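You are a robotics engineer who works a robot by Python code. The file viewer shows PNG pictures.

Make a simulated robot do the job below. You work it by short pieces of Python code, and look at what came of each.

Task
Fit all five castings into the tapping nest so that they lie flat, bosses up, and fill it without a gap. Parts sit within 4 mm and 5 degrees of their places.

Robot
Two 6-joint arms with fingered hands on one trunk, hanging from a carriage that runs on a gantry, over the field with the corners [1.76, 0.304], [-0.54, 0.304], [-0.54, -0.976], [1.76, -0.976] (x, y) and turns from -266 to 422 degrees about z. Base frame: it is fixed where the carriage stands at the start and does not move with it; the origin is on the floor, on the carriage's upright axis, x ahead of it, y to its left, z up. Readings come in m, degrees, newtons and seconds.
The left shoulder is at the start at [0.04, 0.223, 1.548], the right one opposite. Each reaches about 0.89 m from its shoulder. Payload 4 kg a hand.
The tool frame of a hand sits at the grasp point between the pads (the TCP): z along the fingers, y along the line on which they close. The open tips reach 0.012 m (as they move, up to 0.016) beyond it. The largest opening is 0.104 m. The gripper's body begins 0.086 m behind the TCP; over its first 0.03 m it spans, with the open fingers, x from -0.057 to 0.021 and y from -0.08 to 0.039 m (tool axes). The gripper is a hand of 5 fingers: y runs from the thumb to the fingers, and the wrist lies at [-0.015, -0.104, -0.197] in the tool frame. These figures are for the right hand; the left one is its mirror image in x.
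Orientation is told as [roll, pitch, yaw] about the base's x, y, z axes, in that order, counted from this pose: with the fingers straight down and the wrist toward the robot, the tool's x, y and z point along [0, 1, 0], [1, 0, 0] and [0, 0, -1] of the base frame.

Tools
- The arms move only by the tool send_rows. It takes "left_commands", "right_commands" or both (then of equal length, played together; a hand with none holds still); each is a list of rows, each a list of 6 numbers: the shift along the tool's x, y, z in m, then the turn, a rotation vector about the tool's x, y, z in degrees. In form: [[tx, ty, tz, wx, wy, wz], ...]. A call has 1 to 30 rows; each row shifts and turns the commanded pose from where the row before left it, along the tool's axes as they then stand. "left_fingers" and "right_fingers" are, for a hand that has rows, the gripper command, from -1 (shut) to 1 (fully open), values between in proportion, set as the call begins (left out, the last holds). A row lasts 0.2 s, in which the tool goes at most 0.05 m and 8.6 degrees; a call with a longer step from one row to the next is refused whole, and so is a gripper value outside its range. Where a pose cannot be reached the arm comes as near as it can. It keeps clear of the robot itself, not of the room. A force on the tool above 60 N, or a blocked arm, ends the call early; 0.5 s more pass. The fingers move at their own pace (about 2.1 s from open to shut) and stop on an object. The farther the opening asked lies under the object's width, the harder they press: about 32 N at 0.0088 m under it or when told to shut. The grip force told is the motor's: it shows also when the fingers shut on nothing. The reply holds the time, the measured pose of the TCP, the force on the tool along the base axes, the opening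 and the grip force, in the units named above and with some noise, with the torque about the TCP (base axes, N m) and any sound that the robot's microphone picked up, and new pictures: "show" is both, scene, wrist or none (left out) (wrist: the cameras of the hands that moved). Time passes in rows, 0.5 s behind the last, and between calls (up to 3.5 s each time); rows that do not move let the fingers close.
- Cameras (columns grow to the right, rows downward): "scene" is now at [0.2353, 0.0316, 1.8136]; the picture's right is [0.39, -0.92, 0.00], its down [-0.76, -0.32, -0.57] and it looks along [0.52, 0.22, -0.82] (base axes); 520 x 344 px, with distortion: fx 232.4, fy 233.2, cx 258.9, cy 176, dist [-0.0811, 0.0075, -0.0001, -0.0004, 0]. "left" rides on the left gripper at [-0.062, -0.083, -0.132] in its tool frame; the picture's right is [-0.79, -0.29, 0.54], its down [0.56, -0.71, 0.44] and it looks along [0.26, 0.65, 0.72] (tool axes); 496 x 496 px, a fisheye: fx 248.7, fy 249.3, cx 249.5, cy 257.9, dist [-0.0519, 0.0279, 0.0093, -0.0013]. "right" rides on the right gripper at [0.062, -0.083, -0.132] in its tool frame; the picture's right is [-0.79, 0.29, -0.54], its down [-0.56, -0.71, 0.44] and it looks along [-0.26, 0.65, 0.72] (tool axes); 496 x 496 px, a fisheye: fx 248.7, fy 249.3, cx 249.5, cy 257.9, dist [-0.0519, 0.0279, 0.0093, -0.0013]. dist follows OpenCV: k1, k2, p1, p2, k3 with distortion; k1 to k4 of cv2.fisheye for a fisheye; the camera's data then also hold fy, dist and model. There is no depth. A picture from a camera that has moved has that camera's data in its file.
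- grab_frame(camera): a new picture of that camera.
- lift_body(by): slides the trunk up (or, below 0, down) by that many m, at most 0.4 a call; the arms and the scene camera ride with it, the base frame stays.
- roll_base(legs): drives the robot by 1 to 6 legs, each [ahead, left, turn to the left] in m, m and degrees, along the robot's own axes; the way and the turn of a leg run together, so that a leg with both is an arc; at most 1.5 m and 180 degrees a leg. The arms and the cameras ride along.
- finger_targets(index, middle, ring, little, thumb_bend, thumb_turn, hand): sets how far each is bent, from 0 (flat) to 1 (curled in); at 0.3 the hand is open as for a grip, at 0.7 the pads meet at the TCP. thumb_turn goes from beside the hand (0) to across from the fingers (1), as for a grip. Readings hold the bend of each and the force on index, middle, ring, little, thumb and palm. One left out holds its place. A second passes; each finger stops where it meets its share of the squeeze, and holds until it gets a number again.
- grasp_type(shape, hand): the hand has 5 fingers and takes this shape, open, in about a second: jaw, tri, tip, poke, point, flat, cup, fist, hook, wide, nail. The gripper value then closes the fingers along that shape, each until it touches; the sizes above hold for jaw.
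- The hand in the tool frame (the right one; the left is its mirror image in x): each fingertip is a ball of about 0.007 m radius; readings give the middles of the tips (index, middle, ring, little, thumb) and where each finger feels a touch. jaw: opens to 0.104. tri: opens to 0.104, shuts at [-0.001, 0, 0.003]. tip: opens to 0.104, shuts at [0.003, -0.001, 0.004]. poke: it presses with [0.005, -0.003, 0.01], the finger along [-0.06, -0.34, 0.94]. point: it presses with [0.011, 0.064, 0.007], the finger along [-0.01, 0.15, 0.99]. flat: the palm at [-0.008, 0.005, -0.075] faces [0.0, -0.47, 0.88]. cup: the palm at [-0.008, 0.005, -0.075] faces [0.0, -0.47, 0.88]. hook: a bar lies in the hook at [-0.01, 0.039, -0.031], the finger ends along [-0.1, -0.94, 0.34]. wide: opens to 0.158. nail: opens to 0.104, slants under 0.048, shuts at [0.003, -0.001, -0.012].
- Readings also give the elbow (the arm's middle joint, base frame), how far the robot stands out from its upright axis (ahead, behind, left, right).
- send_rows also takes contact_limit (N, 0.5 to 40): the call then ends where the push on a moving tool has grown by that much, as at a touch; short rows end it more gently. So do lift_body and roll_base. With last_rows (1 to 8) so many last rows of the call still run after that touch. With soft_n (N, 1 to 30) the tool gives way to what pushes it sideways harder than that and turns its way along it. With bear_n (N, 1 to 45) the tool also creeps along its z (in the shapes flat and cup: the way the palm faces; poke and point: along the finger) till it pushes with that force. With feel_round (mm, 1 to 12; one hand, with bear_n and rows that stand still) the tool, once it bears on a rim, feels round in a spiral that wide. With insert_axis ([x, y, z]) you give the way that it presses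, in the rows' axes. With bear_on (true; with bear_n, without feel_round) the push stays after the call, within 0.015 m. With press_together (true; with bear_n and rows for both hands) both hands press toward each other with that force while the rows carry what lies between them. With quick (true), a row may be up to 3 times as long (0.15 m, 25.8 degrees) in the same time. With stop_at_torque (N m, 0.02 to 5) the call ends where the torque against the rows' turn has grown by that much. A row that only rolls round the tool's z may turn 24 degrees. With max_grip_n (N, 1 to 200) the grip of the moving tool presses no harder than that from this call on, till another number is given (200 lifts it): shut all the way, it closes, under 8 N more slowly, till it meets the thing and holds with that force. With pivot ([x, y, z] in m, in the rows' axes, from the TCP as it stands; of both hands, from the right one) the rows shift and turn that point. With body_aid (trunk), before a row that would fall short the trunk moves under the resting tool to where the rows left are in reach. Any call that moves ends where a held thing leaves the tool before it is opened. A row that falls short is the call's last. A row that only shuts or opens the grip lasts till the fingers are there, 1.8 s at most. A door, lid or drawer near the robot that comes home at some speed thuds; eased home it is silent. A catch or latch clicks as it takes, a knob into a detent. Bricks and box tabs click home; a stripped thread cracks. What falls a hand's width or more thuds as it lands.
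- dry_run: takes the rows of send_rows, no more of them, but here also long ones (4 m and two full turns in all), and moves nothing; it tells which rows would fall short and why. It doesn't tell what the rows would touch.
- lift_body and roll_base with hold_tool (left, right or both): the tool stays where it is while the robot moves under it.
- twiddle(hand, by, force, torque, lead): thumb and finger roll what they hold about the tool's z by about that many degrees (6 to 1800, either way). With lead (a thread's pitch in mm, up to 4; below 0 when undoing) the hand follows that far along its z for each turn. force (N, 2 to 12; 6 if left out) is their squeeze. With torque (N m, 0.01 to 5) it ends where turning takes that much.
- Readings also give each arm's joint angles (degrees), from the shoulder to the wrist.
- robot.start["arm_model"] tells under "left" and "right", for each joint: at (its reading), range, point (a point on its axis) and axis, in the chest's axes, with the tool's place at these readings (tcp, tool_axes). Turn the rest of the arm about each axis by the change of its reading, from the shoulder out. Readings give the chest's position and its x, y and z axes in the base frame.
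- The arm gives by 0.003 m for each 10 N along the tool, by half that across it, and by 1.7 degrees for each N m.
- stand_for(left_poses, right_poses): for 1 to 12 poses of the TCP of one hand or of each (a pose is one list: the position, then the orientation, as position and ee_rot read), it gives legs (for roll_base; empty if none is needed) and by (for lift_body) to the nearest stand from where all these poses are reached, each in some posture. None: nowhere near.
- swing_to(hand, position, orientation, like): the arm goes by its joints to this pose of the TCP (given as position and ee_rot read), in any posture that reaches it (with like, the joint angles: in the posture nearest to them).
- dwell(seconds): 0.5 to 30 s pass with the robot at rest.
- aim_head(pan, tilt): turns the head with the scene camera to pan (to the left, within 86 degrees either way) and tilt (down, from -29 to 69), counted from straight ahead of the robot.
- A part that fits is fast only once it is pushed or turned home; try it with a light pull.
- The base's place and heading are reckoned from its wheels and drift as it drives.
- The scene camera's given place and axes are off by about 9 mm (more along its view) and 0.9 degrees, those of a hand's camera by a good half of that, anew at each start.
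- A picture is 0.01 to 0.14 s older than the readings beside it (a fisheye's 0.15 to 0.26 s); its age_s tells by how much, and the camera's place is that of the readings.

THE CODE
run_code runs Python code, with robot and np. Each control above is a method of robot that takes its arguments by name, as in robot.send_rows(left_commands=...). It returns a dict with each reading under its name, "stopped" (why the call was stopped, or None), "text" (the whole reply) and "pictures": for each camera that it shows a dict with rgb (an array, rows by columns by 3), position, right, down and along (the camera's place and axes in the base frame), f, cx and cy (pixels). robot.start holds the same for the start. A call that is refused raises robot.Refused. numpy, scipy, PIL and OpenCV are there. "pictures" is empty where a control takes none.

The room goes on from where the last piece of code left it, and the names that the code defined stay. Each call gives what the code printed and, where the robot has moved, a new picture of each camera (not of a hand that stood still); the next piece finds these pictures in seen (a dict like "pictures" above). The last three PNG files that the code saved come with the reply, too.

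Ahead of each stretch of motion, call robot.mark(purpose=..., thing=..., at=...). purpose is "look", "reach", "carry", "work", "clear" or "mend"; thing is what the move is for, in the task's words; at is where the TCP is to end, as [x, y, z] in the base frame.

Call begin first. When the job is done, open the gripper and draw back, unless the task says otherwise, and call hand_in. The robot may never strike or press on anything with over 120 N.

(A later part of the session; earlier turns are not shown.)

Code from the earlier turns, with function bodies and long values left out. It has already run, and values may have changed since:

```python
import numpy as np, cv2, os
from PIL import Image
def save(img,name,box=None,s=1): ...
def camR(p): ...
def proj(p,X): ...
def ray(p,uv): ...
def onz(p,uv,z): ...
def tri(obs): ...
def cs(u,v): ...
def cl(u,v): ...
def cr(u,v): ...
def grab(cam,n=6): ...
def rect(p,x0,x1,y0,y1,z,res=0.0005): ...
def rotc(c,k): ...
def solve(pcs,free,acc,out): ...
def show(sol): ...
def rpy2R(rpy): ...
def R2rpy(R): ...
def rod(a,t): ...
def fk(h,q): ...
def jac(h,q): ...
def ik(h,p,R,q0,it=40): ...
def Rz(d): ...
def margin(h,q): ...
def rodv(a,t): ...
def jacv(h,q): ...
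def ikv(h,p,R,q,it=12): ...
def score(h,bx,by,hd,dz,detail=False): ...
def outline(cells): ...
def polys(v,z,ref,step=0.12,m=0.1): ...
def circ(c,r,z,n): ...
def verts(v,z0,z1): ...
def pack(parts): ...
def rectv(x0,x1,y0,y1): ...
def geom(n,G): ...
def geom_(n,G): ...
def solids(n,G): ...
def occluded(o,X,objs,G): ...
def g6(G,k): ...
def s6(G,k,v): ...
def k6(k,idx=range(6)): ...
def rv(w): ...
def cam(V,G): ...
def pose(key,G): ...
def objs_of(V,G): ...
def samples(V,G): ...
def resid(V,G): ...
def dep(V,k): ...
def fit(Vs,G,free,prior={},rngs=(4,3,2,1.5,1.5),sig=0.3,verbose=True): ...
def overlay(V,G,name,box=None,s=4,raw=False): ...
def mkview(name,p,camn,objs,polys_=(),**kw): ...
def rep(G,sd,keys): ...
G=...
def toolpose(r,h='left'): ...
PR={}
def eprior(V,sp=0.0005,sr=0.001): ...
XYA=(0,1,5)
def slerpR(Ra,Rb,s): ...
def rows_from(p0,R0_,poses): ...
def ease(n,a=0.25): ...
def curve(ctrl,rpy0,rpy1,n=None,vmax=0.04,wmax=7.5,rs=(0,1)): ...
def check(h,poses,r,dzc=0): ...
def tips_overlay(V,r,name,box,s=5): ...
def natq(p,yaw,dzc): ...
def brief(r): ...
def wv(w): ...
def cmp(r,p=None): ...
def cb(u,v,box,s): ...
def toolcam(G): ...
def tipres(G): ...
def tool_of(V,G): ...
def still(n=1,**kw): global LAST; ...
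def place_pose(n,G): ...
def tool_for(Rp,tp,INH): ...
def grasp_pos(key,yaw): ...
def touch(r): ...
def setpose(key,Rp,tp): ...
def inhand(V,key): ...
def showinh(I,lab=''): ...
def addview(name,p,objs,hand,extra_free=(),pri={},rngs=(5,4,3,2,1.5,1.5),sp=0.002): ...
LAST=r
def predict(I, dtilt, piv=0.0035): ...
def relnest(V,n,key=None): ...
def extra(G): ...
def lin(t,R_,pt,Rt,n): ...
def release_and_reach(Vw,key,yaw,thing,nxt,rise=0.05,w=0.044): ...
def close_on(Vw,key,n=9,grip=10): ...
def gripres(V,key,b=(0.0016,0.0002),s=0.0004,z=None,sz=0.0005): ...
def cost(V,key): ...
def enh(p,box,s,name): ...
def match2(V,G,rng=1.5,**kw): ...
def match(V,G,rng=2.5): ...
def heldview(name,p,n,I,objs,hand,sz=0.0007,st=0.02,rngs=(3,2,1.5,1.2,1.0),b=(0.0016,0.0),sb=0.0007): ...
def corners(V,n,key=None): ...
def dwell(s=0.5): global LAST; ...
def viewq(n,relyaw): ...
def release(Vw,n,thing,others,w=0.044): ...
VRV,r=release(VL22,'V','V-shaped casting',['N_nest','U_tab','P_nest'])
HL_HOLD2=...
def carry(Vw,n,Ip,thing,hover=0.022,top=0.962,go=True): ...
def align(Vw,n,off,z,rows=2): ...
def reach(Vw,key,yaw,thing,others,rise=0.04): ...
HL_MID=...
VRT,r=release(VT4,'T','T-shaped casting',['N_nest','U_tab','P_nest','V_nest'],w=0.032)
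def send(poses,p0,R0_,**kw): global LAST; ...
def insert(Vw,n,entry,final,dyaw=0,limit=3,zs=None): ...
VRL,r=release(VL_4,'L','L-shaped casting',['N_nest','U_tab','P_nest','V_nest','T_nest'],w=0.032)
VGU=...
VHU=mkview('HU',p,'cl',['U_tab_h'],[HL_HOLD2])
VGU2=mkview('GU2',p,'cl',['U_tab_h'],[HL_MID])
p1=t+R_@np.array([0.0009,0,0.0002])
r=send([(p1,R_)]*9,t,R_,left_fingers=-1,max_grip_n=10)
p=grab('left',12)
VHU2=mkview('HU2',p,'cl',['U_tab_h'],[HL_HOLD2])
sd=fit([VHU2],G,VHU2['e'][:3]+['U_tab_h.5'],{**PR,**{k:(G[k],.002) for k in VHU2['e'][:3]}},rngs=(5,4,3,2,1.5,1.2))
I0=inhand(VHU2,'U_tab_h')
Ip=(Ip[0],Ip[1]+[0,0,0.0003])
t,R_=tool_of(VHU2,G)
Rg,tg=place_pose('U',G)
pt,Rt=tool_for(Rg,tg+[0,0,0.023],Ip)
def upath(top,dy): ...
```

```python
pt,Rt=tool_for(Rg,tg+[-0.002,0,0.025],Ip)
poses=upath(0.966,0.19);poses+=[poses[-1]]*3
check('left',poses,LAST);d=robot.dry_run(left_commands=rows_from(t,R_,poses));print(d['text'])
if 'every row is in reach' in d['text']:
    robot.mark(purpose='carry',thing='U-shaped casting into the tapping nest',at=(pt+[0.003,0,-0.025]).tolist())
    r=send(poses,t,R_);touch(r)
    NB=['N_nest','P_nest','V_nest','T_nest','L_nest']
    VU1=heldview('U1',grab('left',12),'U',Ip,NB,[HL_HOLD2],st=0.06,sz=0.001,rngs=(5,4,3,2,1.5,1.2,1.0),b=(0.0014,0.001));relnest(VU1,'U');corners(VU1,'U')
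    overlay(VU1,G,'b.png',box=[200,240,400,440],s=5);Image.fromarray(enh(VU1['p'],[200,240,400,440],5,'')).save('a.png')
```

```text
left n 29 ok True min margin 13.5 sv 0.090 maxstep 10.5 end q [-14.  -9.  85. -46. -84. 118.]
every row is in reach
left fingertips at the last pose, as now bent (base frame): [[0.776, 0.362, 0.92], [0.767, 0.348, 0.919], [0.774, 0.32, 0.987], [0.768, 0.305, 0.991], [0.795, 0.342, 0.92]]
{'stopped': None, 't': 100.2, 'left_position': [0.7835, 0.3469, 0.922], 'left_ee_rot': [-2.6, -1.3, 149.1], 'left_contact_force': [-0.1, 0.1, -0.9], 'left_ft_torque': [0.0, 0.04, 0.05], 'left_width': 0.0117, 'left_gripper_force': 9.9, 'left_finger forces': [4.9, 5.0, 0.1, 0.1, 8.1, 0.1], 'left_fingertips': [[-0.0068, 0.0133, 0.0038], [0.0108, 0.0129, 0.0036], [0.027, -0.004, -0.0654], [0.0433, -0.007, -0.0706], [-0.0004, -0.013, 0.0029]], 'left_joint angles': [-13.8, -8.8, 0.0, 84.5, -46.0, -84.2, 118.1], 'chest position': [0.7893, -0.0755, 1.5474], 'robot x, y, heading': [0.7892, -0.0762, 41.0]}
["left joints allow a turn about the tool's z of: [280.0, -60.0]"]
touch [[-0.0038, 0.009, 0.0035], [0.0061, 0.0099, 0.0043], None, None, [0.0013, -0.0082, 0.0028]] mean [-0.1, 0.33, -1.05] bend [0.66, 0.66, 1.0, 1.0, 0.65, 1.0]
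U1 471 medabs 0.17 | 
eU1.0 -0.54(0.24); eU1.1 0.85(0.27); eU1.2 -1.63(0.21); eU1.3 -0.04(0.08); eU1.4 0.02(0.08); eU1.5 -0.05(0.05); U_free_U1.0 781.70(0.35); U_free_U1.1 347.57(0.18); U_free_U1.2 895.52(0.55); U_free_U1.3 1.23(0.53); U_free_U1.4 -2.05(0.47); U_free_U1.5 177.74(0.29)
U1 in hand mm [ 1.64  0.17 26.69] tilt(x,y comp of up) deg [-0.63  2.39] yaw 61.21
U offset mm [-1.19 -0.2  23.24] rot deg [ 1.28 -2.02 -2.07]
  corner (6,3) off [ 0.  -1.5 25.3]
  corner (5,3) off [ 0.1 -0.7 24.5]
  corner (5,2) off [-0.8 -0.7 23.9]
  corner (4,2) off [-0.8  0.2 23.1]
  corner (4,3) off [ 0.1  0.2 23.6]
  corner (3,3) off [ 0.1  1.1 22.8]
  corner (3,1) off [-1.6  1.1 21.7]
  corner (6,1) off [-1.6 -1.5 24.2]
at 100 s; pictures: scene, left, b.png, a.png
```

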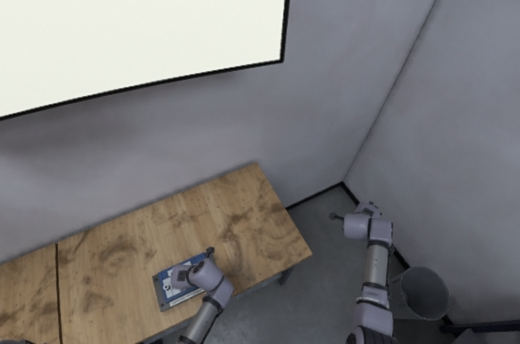

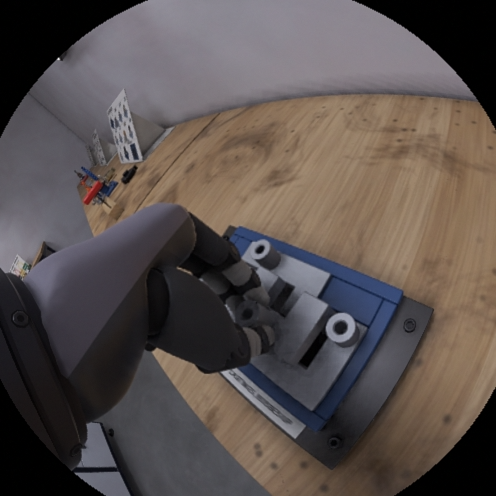

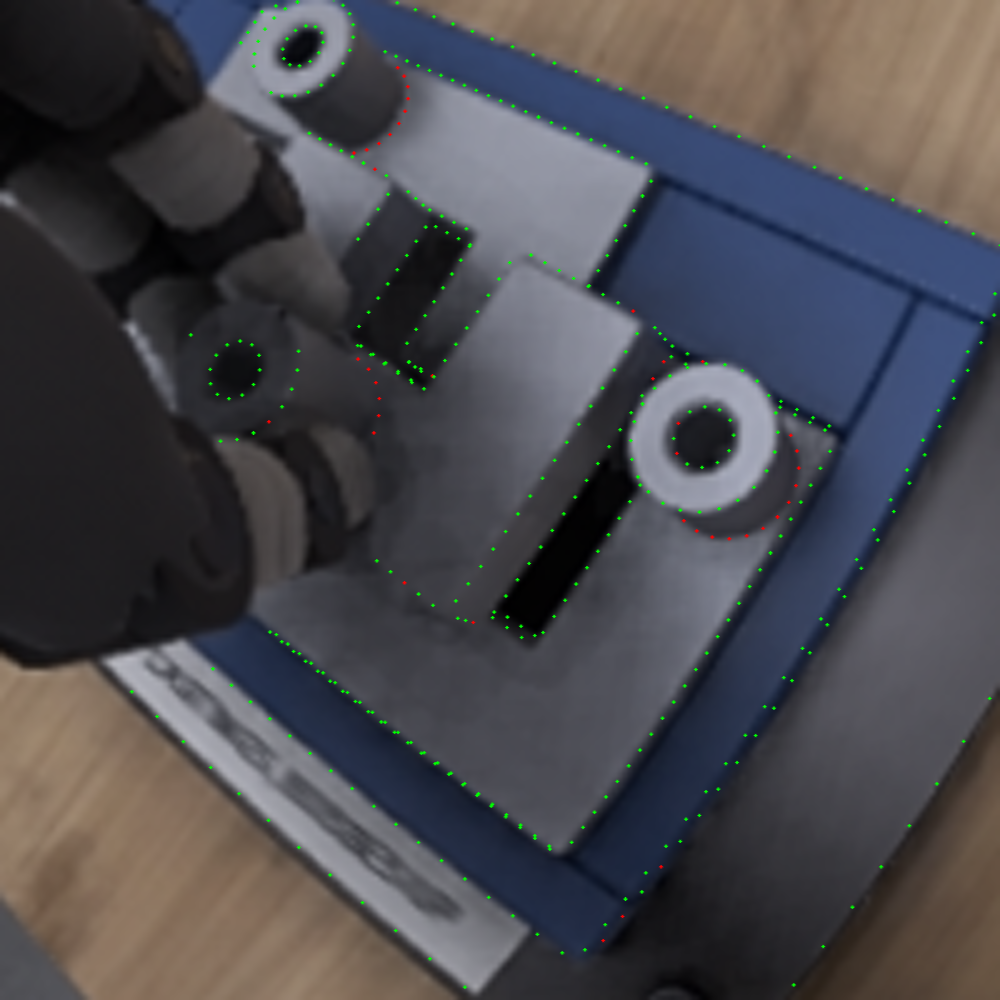

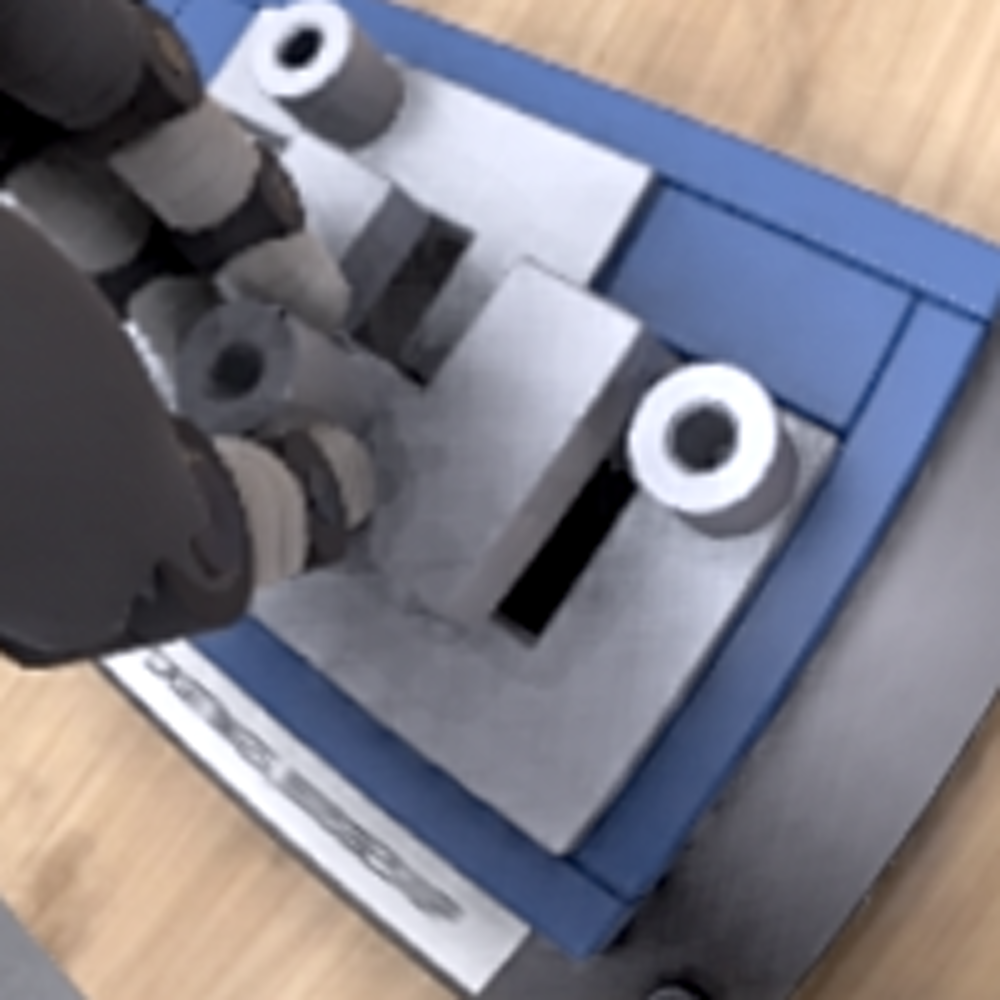

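```python
VV=[VRL,VRV,VRT,VU1];fr=[a for n in 'PVTL' for a in k6(n+'_nest',XYA)]+k6(VU1['key']);pe={}
for V in VV:fr+=V['e'];pe.update({k:(0,.003) for k in V['e'][:3]})
sd=fit(VV,G,fr,{**PR,**pe},rngs=(1.5,1.2,1.0),extra=gripres(VU1,VU1['key'],(0.0014,0.001),0.0007,0.0268,0.0007))
for n in 'PVTL':relnest(VRL,n,n+'_nest')
VU1['I']=inhand(VU1,VU1['key']);showinh(VU1['I']);relnest(VU1,'U')
Rn,_=pose('N_nest',G);xL=(Rn.T@(pose('L_nest',G)[1]-place_pose('L',G)[1]))[0];print(xL)
UX=xL-0.0002
pt,Rt=align(VU1,'U',(UX,0.0001),0.0158)
VU2=heldview('U2',grab('left',12),'U',VU1['I'],NB,[HL_HOLD2],st=0.03,sz=0.0007,b=(0.0014,0.001));relnest(VU2,'U');corners(VU2,'U')
t2,R2=tool_of(VU2,G);print('tool reached - wanted',(t2-pt)*1e3,R2rpy(R2)-R2rpy(Rt))
overlay(VU2,G,'b.png',box=[200,240,400,440],s=5);Image.fromarray(enh(VU2['p'],[200,240,400,440],5,'')).save('a.png')
```

```text
RL 999 medabs 0.14 | RV 769 medabs 0.14 | RT 698 medabs 0.14 | U1 489 medabs 0.13 | 
P offset mm [-1.1  -0.19  0.  ] rot deg [0.   0.   0.07]
V offset mm [ 1.01 -0.21  0.  ] rot deg [ 0.    0.   -0.08]
T offset mm [-1.4  -0.42  0.  ] rot deg [ 0.    0.   -0.02]
L offset mm [1.01 1.33 0.  ] rot deg [ 0.   0.  -0.3]
 in hand mm [ 1.61  0.16 26.71] tilt(x,y comp of up) deg [-0.57  2.42] yaw 61.19
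U offset mm [-1.41 -0.22 23.48] rot deg [ 1.33 -2.09 -2.03]
0.0010084853756201725
move [ 3.1889  0.9772 -7.7329] [ -0.5671  -2.4235 151.0418]
{'stopped': None, 't': 101.4, 'left_position': [0.7842, 0.3494, 0.916], 'left_ee_rot': [-0.6, -2.9, 151.1], 'left_contact_force': [0.3, 0.5, -0.9], 'left_ft_torque': [-0.01, 0.01, 0.02], 'left_width': 0.0117, 'left_gripper_force': 10.1, 'left_finger forces': [4.9, 5.0, 0.0, 0.1, 8.3, 0.1], 'left_fingertips': [[-0.0068, 0.0133, 0.0038], [0.0101, 0.0115, 0.0042], [0.027, -0.004, -0.0654], [0.0433, -0.007, -0.0706], [-0.0005, -0.0143, 0.0029]], 'left_joint angles': [-10.7, -8.5, 0.0, 80.1, -45.6, -86.9, 119.6], 'chest position': [0.7893, -0.0754, 1.5474], 'robot x, y, heading': [0.7892, -0.0762, 41.0]}
["left joints allow a turn about the tool's z of: [280.0, -60.0]"]
touch [[-0.0033, 0.0091, 0.0043], [0.0063, 0.0094, 0.0044], None, None, [-0.0003, -0.0082, 0.0031]] mean [-0.02, -0.15, -1.36] bend [0.66, 0.66, 1.0, 1.0, 0.65, 1.0]
U2 500 medabs 0.16 | 
eU2.0 -0.90(0.21); eU2.1 0.41(0.26); eU2.2 -1.38(0.19); eU2.3 -0.04(0.08); eU2.4 0.01(0.07); eU2.5 -0.02(0.05); U_free_U2.0 782.45(0.32); U_free_U2.1 348.65(0.20); U_free_U2.2 887.86(0.46); U_free_U2.3 0.03(0.63); U_free_U2.4 0.87(0.43); U_free_U2.5 182.75(0.26)
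U2 in hand mm [ 1.88  0.02 26.94] tilt(x,y comp of up) deg [-0.83  1.97] yaw 58.39
U offset mm [-0.44  0.87 15.59] rot deg [0.05 0.87 2.93]
  corner (6,3) off [-2.3  2.6 15.1]
  corner (5,3) off [-2.3  1.5 15.4]
  corner (5,2) off [-1.   1.5 15.4]
  corner (4,2) off [-1.   0.2 15.8]
  corner (4,3) off [-2.2  0.2 15.8]
  corner (3,3) off [-2.2 -1.  16.2]
  corner (3,1) off [ 0.2 -0.9 16.1]
  corner (6,1) off [ 0.1  2.7 15. ]
tool reached - wanted [-1.075   1.0572  0.0199] [ 0.136  -0.3268  0.1169]
at 101 s; pictures: scene, left, b.png, a.png
```

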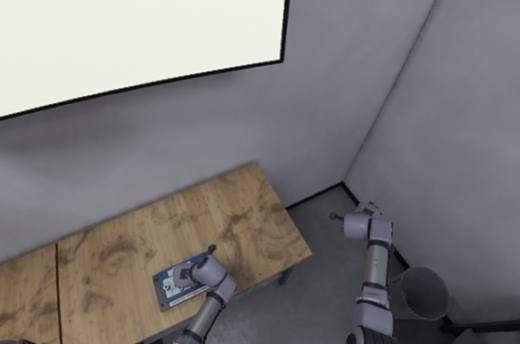

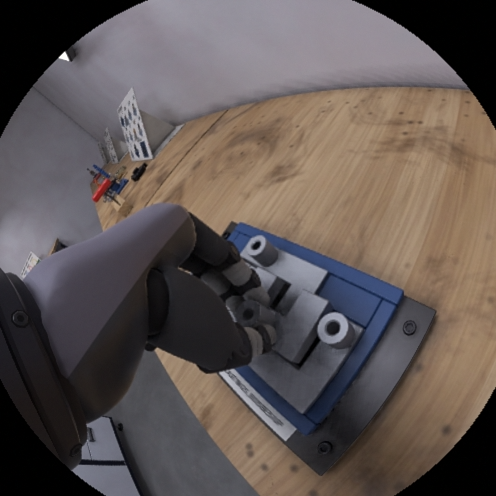

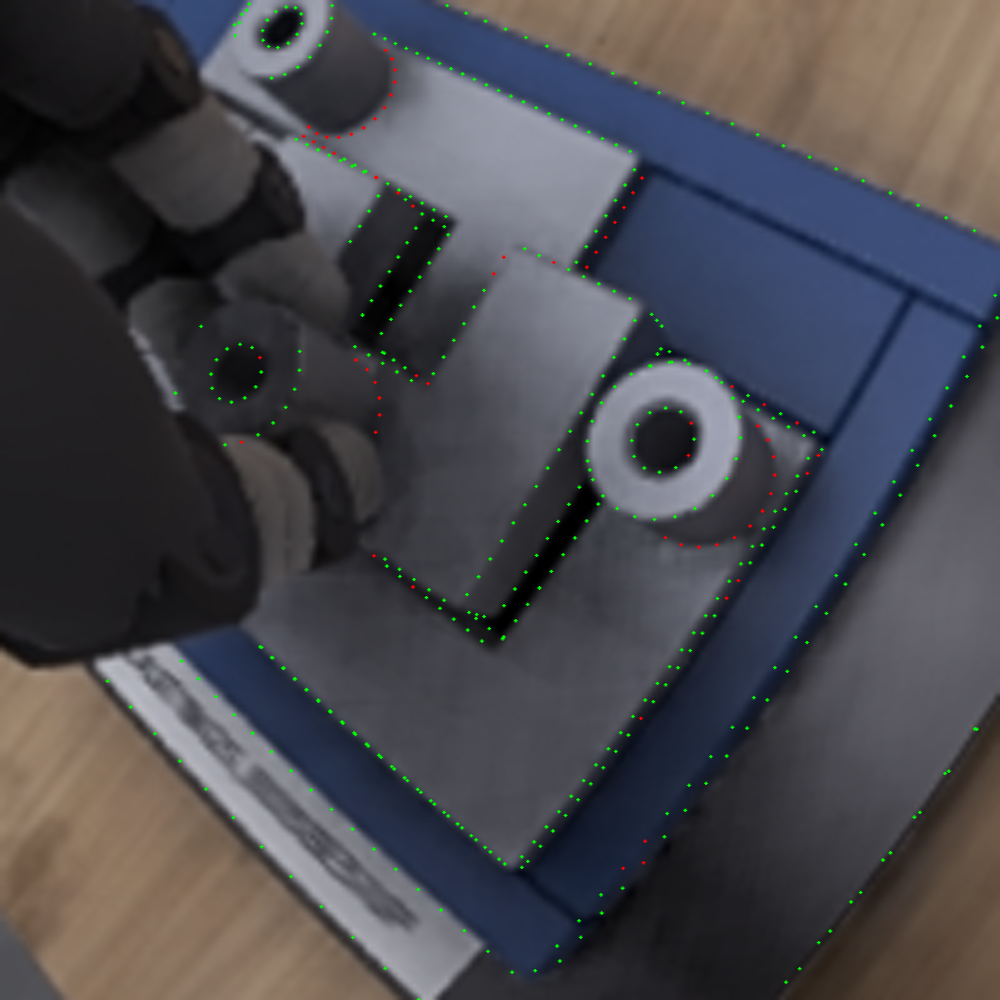

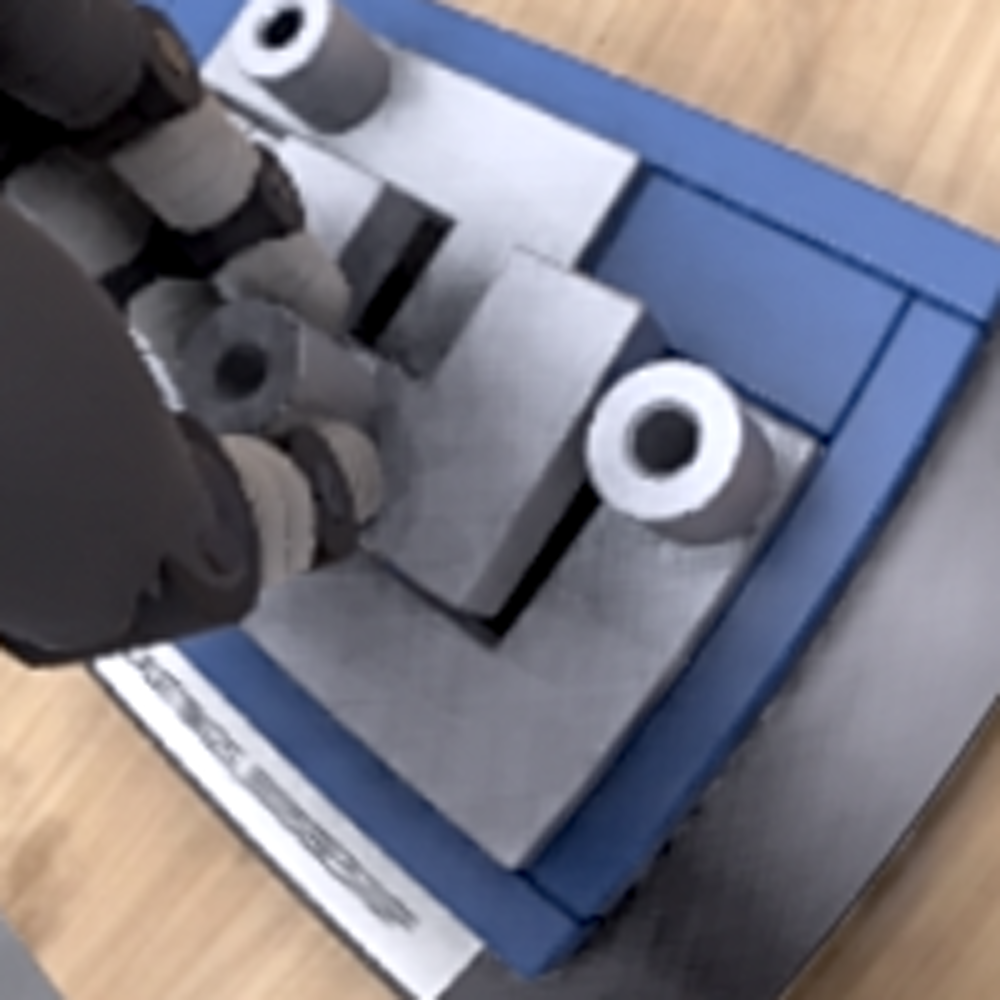

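```python
pt,Rt=align(VU2,'U',(UX,0.0002),0.0148)
VU3=heldview('U3',grab('left',12),'U',VU2['I'],NB,[HL_HOLD2],st=0.03,sz=0.0007,b=(0.0014,0.0007));relnest(VU3,'U');corners(VU3,'U')
t2,R2=tool_of(VU3,G);print('tool reached - wanted',(t2-pt)*1e3,R2rpy(R2)-R2rpy(Rt))
overlay(VU3,G,'b.png',box=[220,250,360,390],s=7);Image.fromarray(enh(VU3['p'],[220,250,360,390],7,'')).save('a.png')
```

```text
move [ 0.8826 -0.7433 -0.7636] [ -0.8259  -1.9747 148.2417]
{'stopped': None, 't': 102.5, 'left_position': [0.7857, 0.3481, 0.9139], 'left_ee_rot': [-0.8, -1.9, 148.0], 'left_contact_force': [-0.1, 0.8, -1.3], 'left_ft_torque': [-0.02, 0.02, 0.02], 'left_width': 0.0114, 'left_gripper_force': 9.7, 'left_finger forces': [4.8, 5.7, 0.1, 0.0, 8.6, 0.1], 'left_fingertips': [[-0.0068, 0.0133, 0.0038], [0.0101, 0.0115, 0.0042], [0.027, -0.004, -0.0654], [0.0433, -0.007, -0.0706], [0.0005, -0.0137, 0.0029]], 'left_joint angles': [-12.1, -8.5, 0.0, 81.3, -46.0, -84.2, 117.5], 'chest position': [0.7893, -0.0754, 1.5474], 'robot x, y, heading': [0.7892, -0.0762, 41.0]}
["left joints allow a turn about the tool's z of: [280.0, -60.0]"]
touch [[-0.0038, 0.0092, 0.0042], [0.0057, 0.0087, 0.0046], None, None, [0.0012, -0.0077, 0.0029]] mean [0.07, -0.04, -1.15] bend [0.66, 0.66, 1.0, 1.0, 0.65, 1.0]
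U3 477 medabs 0.14 | 
eU3.0 -1.39(0.22); eU3.1 -0.21(0.26); eU3.2 -1.50(0.20); eU3.3 -0.03(0.08); eU3.4 -0.00(0.08); eU3.5 -0.04(0.05); U_free_U3.0 782.92(0.30); U_free_U3.1 348.55(0.20); U_free_U3.2 887.17(0.47); U_free_U3.3 -0.58(0.54); U_free_U3.4 1.44(0.54); U_free_U3.5 175.96(0.35)
U3 in hand mm [ 2.24  0.61 26.86] tilt(x,y comp of up) deg [-2.13  0.94] yaw 62.05
U offset mm [ 0.03  0.77 14.89] rot deg [-0.64  1.42 -3.85]
  corner (6,3) off [ 2.3 -1.7 13.6]
  corner (5,3) off [ 2.4 -0.2 14.2]
  corner (5,2) off [ 0.8 -0.1 14.5]
  corner (4,2) off [ 0.8  1.6 15.1]
  corner (4,3) off [ 2.4  1.5 14.8]
  corner (3,3) off [ 2.5  3.1 15.3]
  corner (3,1) off [-0.6  3.2 15.9]
  corner (6,1) off [-0.8 -1.6 14.2]
tool reached - wanted [-0.1393  0.5749  0.0069] [-0.051   0.1172 -0.241 ]
at 103 s; pictures: scene, left, b.png, a.png
```

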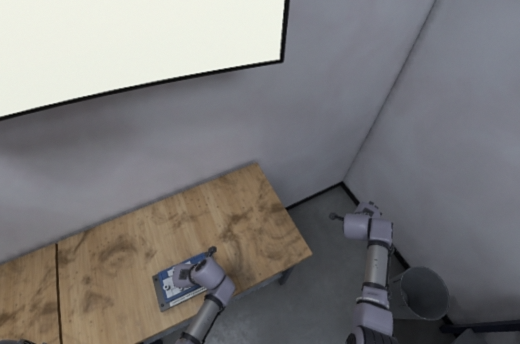

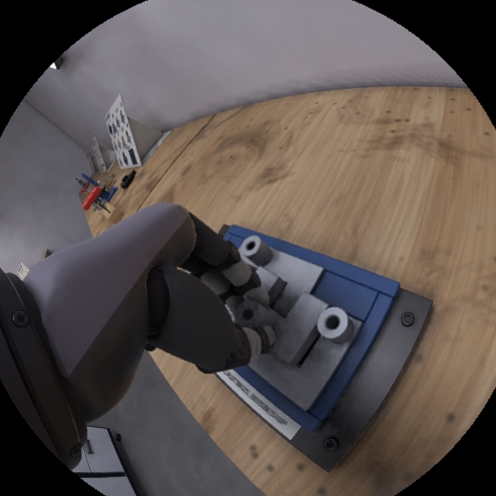

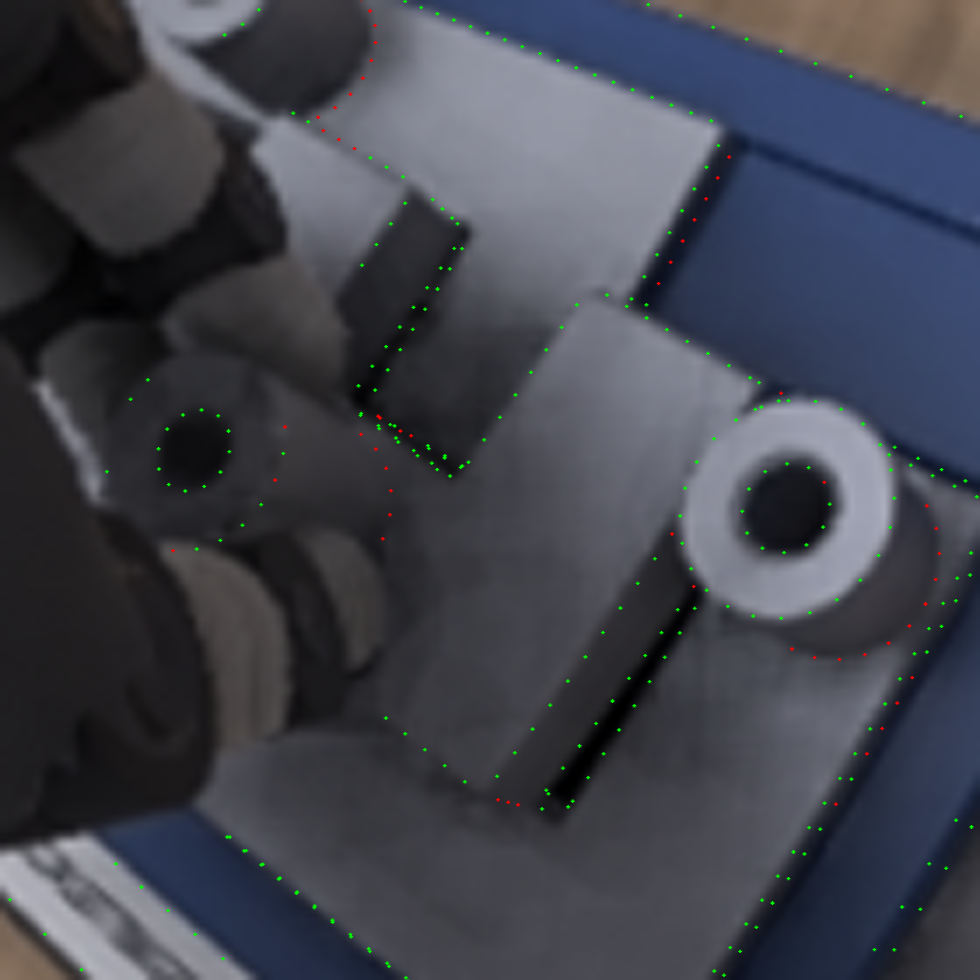

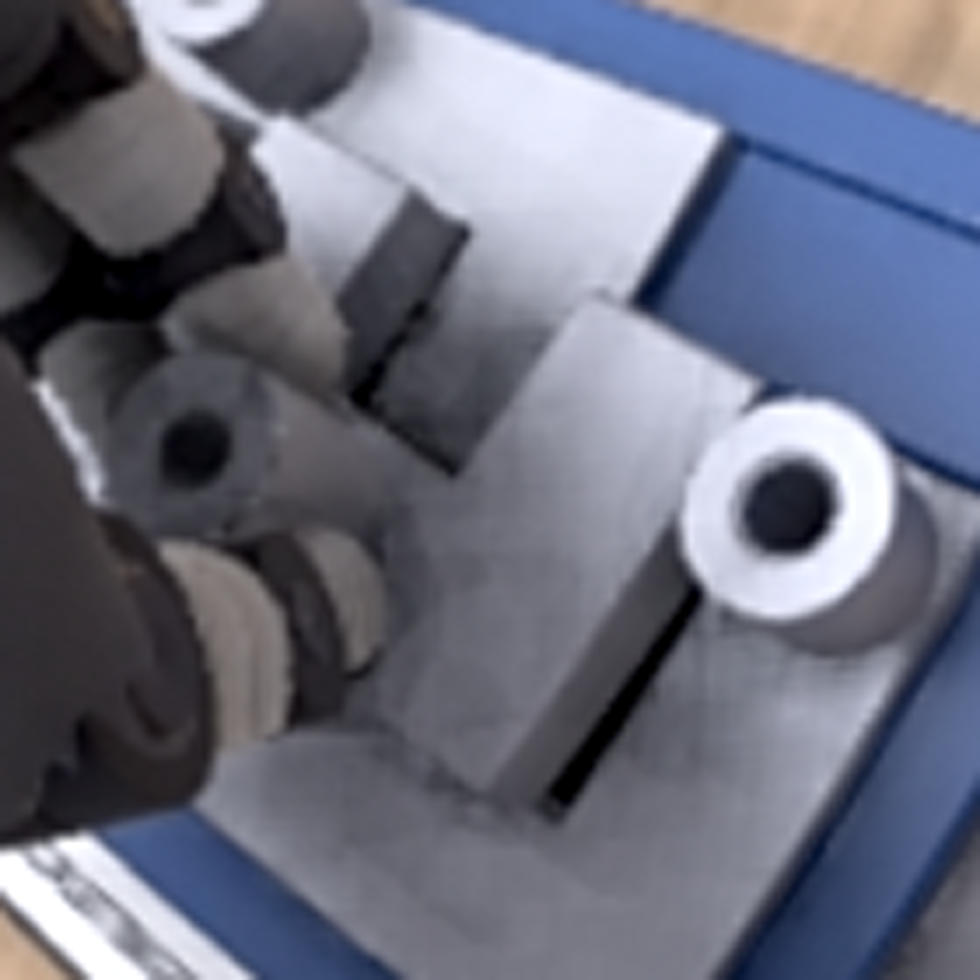

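```python
prev=VU3
for i in range(2):
    r=dwell(0.5)
    Vn=heldview('U4%d'%i,grab('left',10),'U',prev['I'],NB,[HL_HOLD2],st=0.03,sz=0.0007,b=(0.0014,0.0007),rngs=(4,3,2,1.5,1.2,1.0));relnest(Vn,'U');prev=Vn
VU4=prev;corners(VU4,'U')
overlay(VU4,G,'b.png',box=[220,250,360,390],s=7)
```

```text
{'stopped': None, 't': 103.0, 'left_position': [0.7856, 0.348, 0.9139], 'left_ee_rot': [-0.9, -1.9, 148.1], 'left_contact_force': [0.6, 0.2, -0.7], 'left_ft_torque': [-0.04, -0.03, 0.0], 'left_width': 0.0114, 'left_gripper_force': 10.2, 'left_finger forces': [4.9, 5.7, 0.0, 0.0, 8.7, 0.1], 'left_fingertips': [[-0.0068, 0.0133, 0.0038], [0.0101, 0.0115, 0.0042], [0.027, -0.004, -0.0654], [0.0433, -0.007, -0.0706], [0.0005, -0.0137, 0.0029]], 'left_joint angles': [-12.1, -8.5, 0.0, 81.3, -46.0, -84.2, 117.5], 'chest position': [0.7893, -0.0755, 1.5474], 'robot x, y, heading': [0.7892, -0.0762, 41.0]}
touch [[-0.0041, 0.0089, 0.0039], [0.0063, 0.0094, 0.0035], None, None, [0.0019, -0.008, 0.003]] mean [-0.23, -0.09, -1.12] bend [0.66, 0.66, 1.0, 1.0, 0.65, 1.0]
U40 477 medabs 0.13 | 
eU40.0 -1.51(0.22); eU40.1 -0.25(0.26); eU40.2 -1.60(0.19); eU40.3 -0.02(0.08); eU40.4 0.01(0.08); eU40.5 -0.04(0.05); U_free_U40.0 782.69(0.31); U_free_U40.1 348.47(0.19); U_free_U40.2 887.29(0.47); U_free_U40.3 -0.52(0.54); U_free_U40.4 1.91(0.55); U_free_U40.5 175.63(0.32)
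U40 in hand mm [ 2.15  0.78 26.67] tilt(x,y comp of up) deg [-2.3   0.51] yaw 62.43
U offset mm [-0.2   0.7  15.02] rot deg [-0.59  1.89 -4.19]
{'stopped': None, 't': 103.5, 'left_position': [0.7857, 0.348, 0.9139], 'left_ee_rot': [-0.9, -1.9, 148.1], 'left_contact_force': [0.5, -0.4, -0.9], 'left_ft_torque': [-0.03, 0.0, -0.01], 'left_width': 0.0114, 'left_gripper_force': 9.5, 'left_finger forces': [4.8, 5.7, 0.0, 0.1, 8.6, 0.0], 'left_fingertips': [[-0.0068, 0.0133, 0.0038], [0.0101, 0.0115, 0.0042], [0.027, -0.004, -0.0654], [0.0433, -0.007, -0.0706], [0.0005, -0.0137, 0.0029]], 'left_joint angles': [-12.1, -8.5, 0.0, 81.3, -46.0, -84.2, 117.5], 'chest position': [0.7893, -0.0755, 1.5474], 'robot x, y, heading': [0.7892, -0.0762, 41.0]}
touch [[-0.0038, 0.0088, 0.0039], [0.0061, 0.0087, 0.0043], None, None, [0.0013, -0.0084, 0.0029]] mean [-0.06, -0.07, -1.35] bend [0.66, 0.66, 1.0, 1.0, 0.65, 1.0]
U41 471 medabs 0.14 | 
eU41.0 -1.48(0.22); eU41.1 -0.22(0.26); eU41.2 -1.60(0.19); eU41.3 -0.02(0.08); eU41.4 0.01(0.08); eU41.5 -0.03(0.05); U_free_U41.0 782.74(0.31); U_free_U41.1 348.45(0.19); U_free_U41.2 887.38(0.47); U_free_U41.3 -0.61(0.53); U_free_U41.4 2.00(0.54); U_free_U41.5 175.70(0.32)
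U41 in hand mm [ 2.18  0.75 26.57] tilt(x,y comp of up) deg [-2.43  0.49] yaw 62.37
U offset mm [-0.15  0.68 15.1 ] rot deg [-0.69  1.97 -4.11]
  corner (6,3) off [ 2.3 -2.  13.4]
  corner (5,3) off [ 2.3 -0.3 14.2]
  corner (5,2) off [ 0.6 -0.3 14.5]
  corner (4,2) off [ 0.7  1.5 15.4]
  corner (4,3) off [ 2.4  1.5 15.1]
  corner (3,3) off [ 2.5  3.1 15.8]
  corner (3,1) off [-0.9  3.3 16.5]
  corner (6,1) off [-1.1 -1.8 14.1]
at 104 s; pictures: scene, b.png
```

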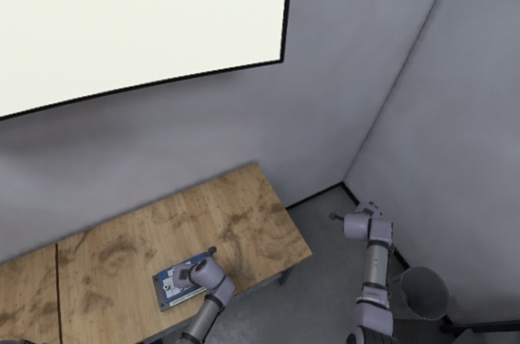

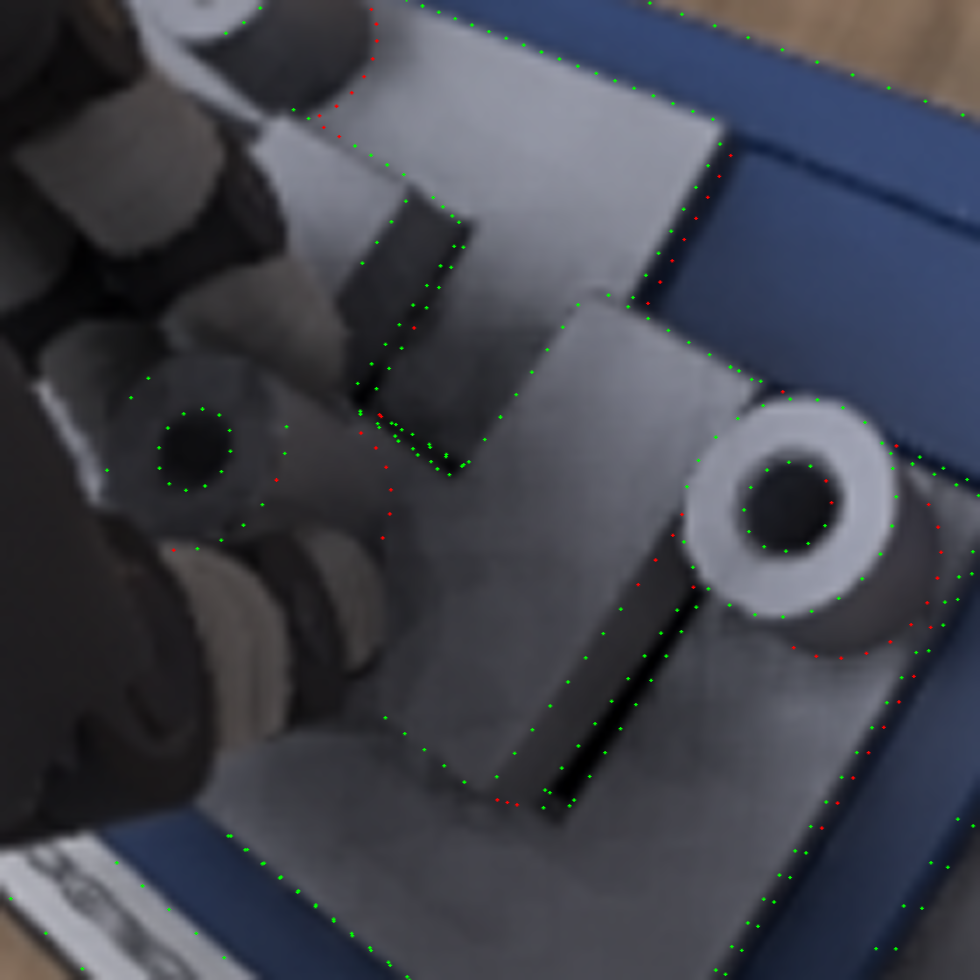

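```python
pt,Rt=align(VU4,'U',(UX,0.0002),0.0152,rows=4)
VU5=heldview('U5',grab('left',12),'U',VU4['I'],NB,[HL_HOLD2],st=0.03,sz=0.0007,b=(0.0014,0.0007),rngs=(4,3,2,1.5,1.2,1.0));relnest(VU5,'U');corners(VU5,'U')
t2,R2=tool_of(VU5,G);print('tool reached - wanted',(t2-pt)*1e3,R2rpy(R2)-R2rpy(Rt))
overlay(VU5,G,'b.png',box=[220,250,360,390],s=7);Image.fromarray(enh(VU5['p'],[220,250,360,390],7,'')).save('a.png')
```

```text
move [ 0.0035 -0.6647  0.1668] [ -2.4336  -0.4863 152.1781]
{'stopped': None, 't': 105.1, 'left_position': [0.7867, 0.3488, 0.9162], 'left_ee_rot': [-2.5, -0.6, 152.1], 'left_contact_force': [-0.7, -0.1, -0.3], 'left_ft_torque': [0.02, 0.0, 0.0], 'left_width': 0.0115, 'left_gripper_force': 10.0, 'left_finger forces': [5.8, 5.8, 0.0, 0.1, 9.3, 0.0], 'left_fingertips': [[-0.0072, 0.0111, 0.0046], [0.0101, 0.0115, 0.0042], [0.027, -0.004, -0.0654], [0.0433, -0.007, -0.0706], [0.0005, -0.0137, 0.0029]], 'left_joint angles': [-11.8, -8.3, 0.0, 81.9, -44.0, -85.4, 120.9], 'chest position': [0.7893, -0.0755, 1.5474], 'robot x, y, heading': [0.7892, -0.0762, 41.0]}
["left joints allow a turn about the tool's z of: [280.0, -60.0]"]
touch [[-0.0035, 0.0081, 0.003], [0.0073, 0.0091, 0.004], None, None, [0.0009, -0.0085, 0.003]] mean [-0.07, 0.02, -0.95] bend [0.67, 0.66, 1.0, 1.0, 0.65, 1.0]
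U5 474 medabs 0.14 | 
eU5.0 -1.97(0.22); eU5.1 -0.03(0.26); eU5.2 -0.66(0.20); eU5.3 -0.04(0.08); eU5.4 0.00(0.07); eU5.5 -0.00(0.05); U_free_U5.0 784.60(0.29); U_free_U5.1 349.06(0.20); U_free_U5.2 887.54(0.47); U_free_U5.3 1.24(0.59); U_free_U5.4 0.40(0.54); U_free_U5.5 179.17(0.29)
U5 in hand mm [ 1.82  0.73 26.45] tilt(x,y comp of up) deg [-1.44 -0.3 ] yaw 62.97
U offset mm [ 1.7   1.29 15.27] rot deg [ 1.24  0.41 -0.64]
  corner (6,3) off [ 2.1  0.9 15.8]
  corner (5,3) off [ 2.1  1.1 15.9]
  corner (5,2) off [ 1.8  1.1 15.4]
  corner (4,2) off [ 1.8  1.4 15.6]
  corner (4,3) off [ 2.1  1.4 16.1]
  corner (3,3) off [ 2.1  1.7 16.3]
  corner (3,1) off [ 1.6  1.7 15.3]
  corner (6,1) off [ 1.6  0.9 14.8]
tool reached - wanted [ 0.7989  0.7845 -0.0765] [ 0.084  -0.1394 -0.0461]
at 105 s; pictures: scene, left, b.png, a.png
```

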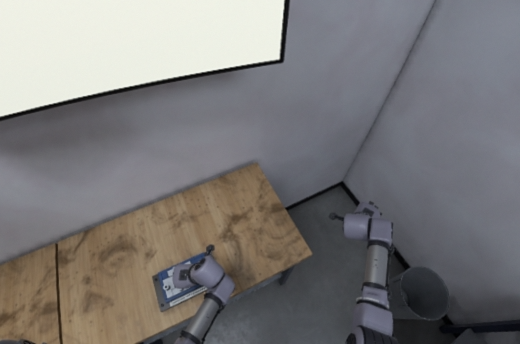

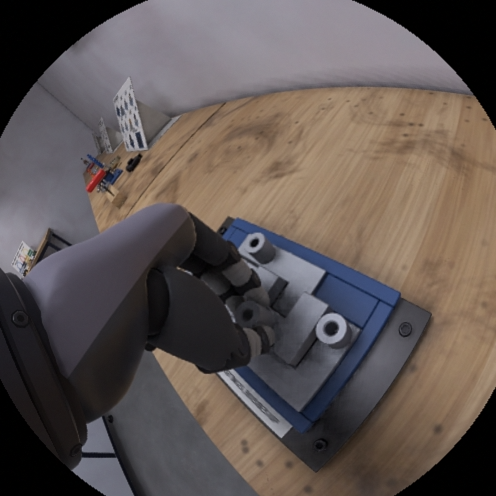

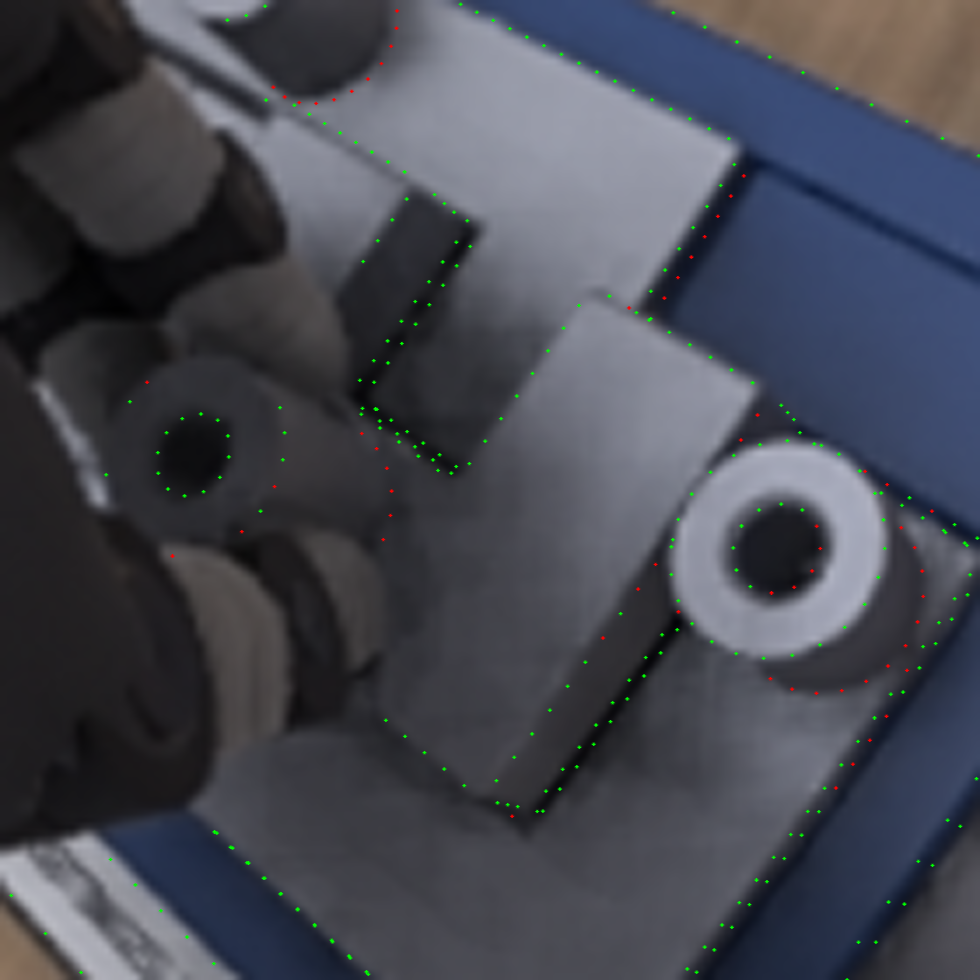

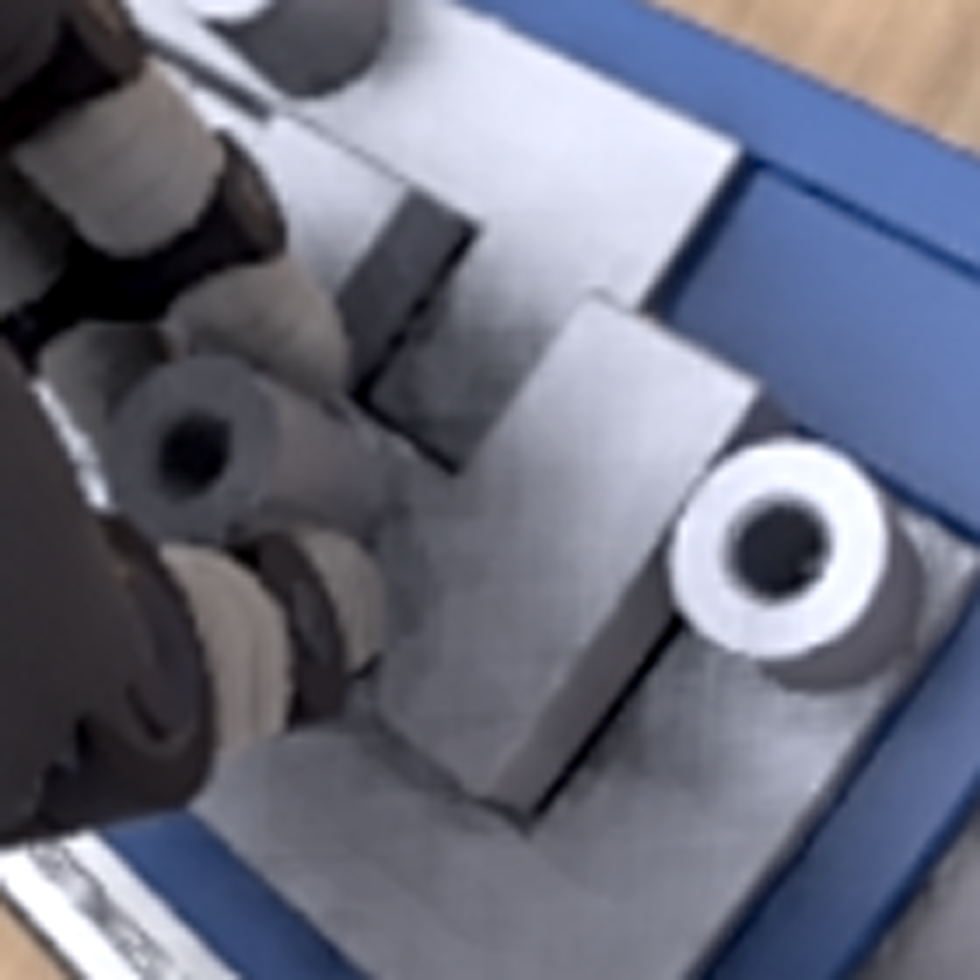

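```python
r,W=insert(VU5,'U',(0.0009,0.0003),(0.0009,0.0002),dyaw=0.4,limit=2.5,zs=[0.0152,0.0145,0.0125,0.009,0.0055,0.002,-0.0012])
VU6=heldview('U6',grab('left',12),'U',VU5['I'],NB,[HL_HOLD2],st=0.04,sz=0.0007,b=(0.0014,0.0007),rngs=(4,3,2,1.5,1.2,1.0));relnest(VU6,'U');corners(VU6,'U')
t2,R2=tool_of(VU6,G);print('tool reached - wanted',(t2-W[0])*1e3,R2rpy(R2)-R2rpy(W[1]))
overlay(VU6,G,'b.png',box=[220,250,360,390],s=7);Image.fromarray(enh(VU6['p'],[220,250,360,390],7,'')).save('a.png')
```

```text
{'stopped': "stopped in row 6 (left hand): the force on the tool changed by as much as was asked; the commanded pose now lies on the row's line, as far along as the tool got", 't': 106.8, 'left_position': [0.7865, 0.347, 0.9094], 'left_ee_rot': [-2.4, -0.6, 152.6], 'left_contact_force': [-0.3, -0.1, -1.0], 'left_ft_torque': [0.0, 0.02, -0.02], 'left_width': 0.0119, 'left_gripper_force': 9.5, 'left_finger forces': [6.5, 5.1, 0.0, 0.1, 8.5, 0.0], 'left_fingertips': [[-0.0071, 0.0127, 0.0035], [0.0101, 0.0115, 0.0042], [0.027, -0.004, -0.0654], [0.0433, -0.007, -0.0706], [0.0005, -0.0138, 0.0031]], 'left_joint angles': [-11.6, -8.3, 0.0, 80.6, -43.9, -85.0, 122.0], 'chest position': [0.7893, -0.0754, 1.5474], 'robot x, y, heading': [0.7892, -0.0762, 41.0]}
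["left joints allow a turn about the tool's z of: [280.0, -60.0]", "stopped in row 6 (left hand): the force on the tool changed by as much as was asked; the commanded pose now lies on the row's line, as far along as the tool got"]
touch [[-0.0034, 0.0093, 0.0022], [0.0063, 0.009, 0.0038], None, None, [0.0002, -0.0064, 0.0031]] mean None bend [0.66, 0.66, 1.0, 1.0, 0.65, 1.0]
U6 464 medabs 0.16 | 
eU6.0 -0.25(0.22); eU6.1 0.66(0.25); eU6.2 -0.27(0.19); eU6.3 -0.02(0.08); eU6.4 0.00(0.07); eU6.5 -0.03(0.05); U_free_U6.0 783.97(0.37); U_free_U6.1 347.58(0.21); U_free_U6.2 882.02(0.48); U_free_U6.3 0.57(0.66); U_free_U6.4 1.00(0.71); U_free_U6.5 181.48(0.28)
U6 in hand mm [ 2.28  1.1  26.68] tilt(x,y comp of up) deg [-2.37 -0.53] yaw 61.19
U offset mm [ 1.08 -0.19  9.74] rot deg [0.58 0.99 1.67]
  corner (6,3) off [0.  0.8 9.5]
  corner (5,3) off [0.  0.2 9.9]
  corner (5,2) off [0.7 0.2 9.6]
  corner (4,2) off [ 0.8 -0.6 10.1]
  corner (4,3) off [ 0.1 -0.6 10.3]
  corner (3,3) off [ 0.1 -1.2 10.7]
  corner (3,1) off [ 1.4 -1.2 10.2]
  corner (6,1) off [1.4 0.8 9. ]
tool reached - wanted [ 0.6985 -0.1906 11.1927] [-0.0626  0.0055  0.1024]
at 107 s; pictures: scene, left, b.png, a.png
```

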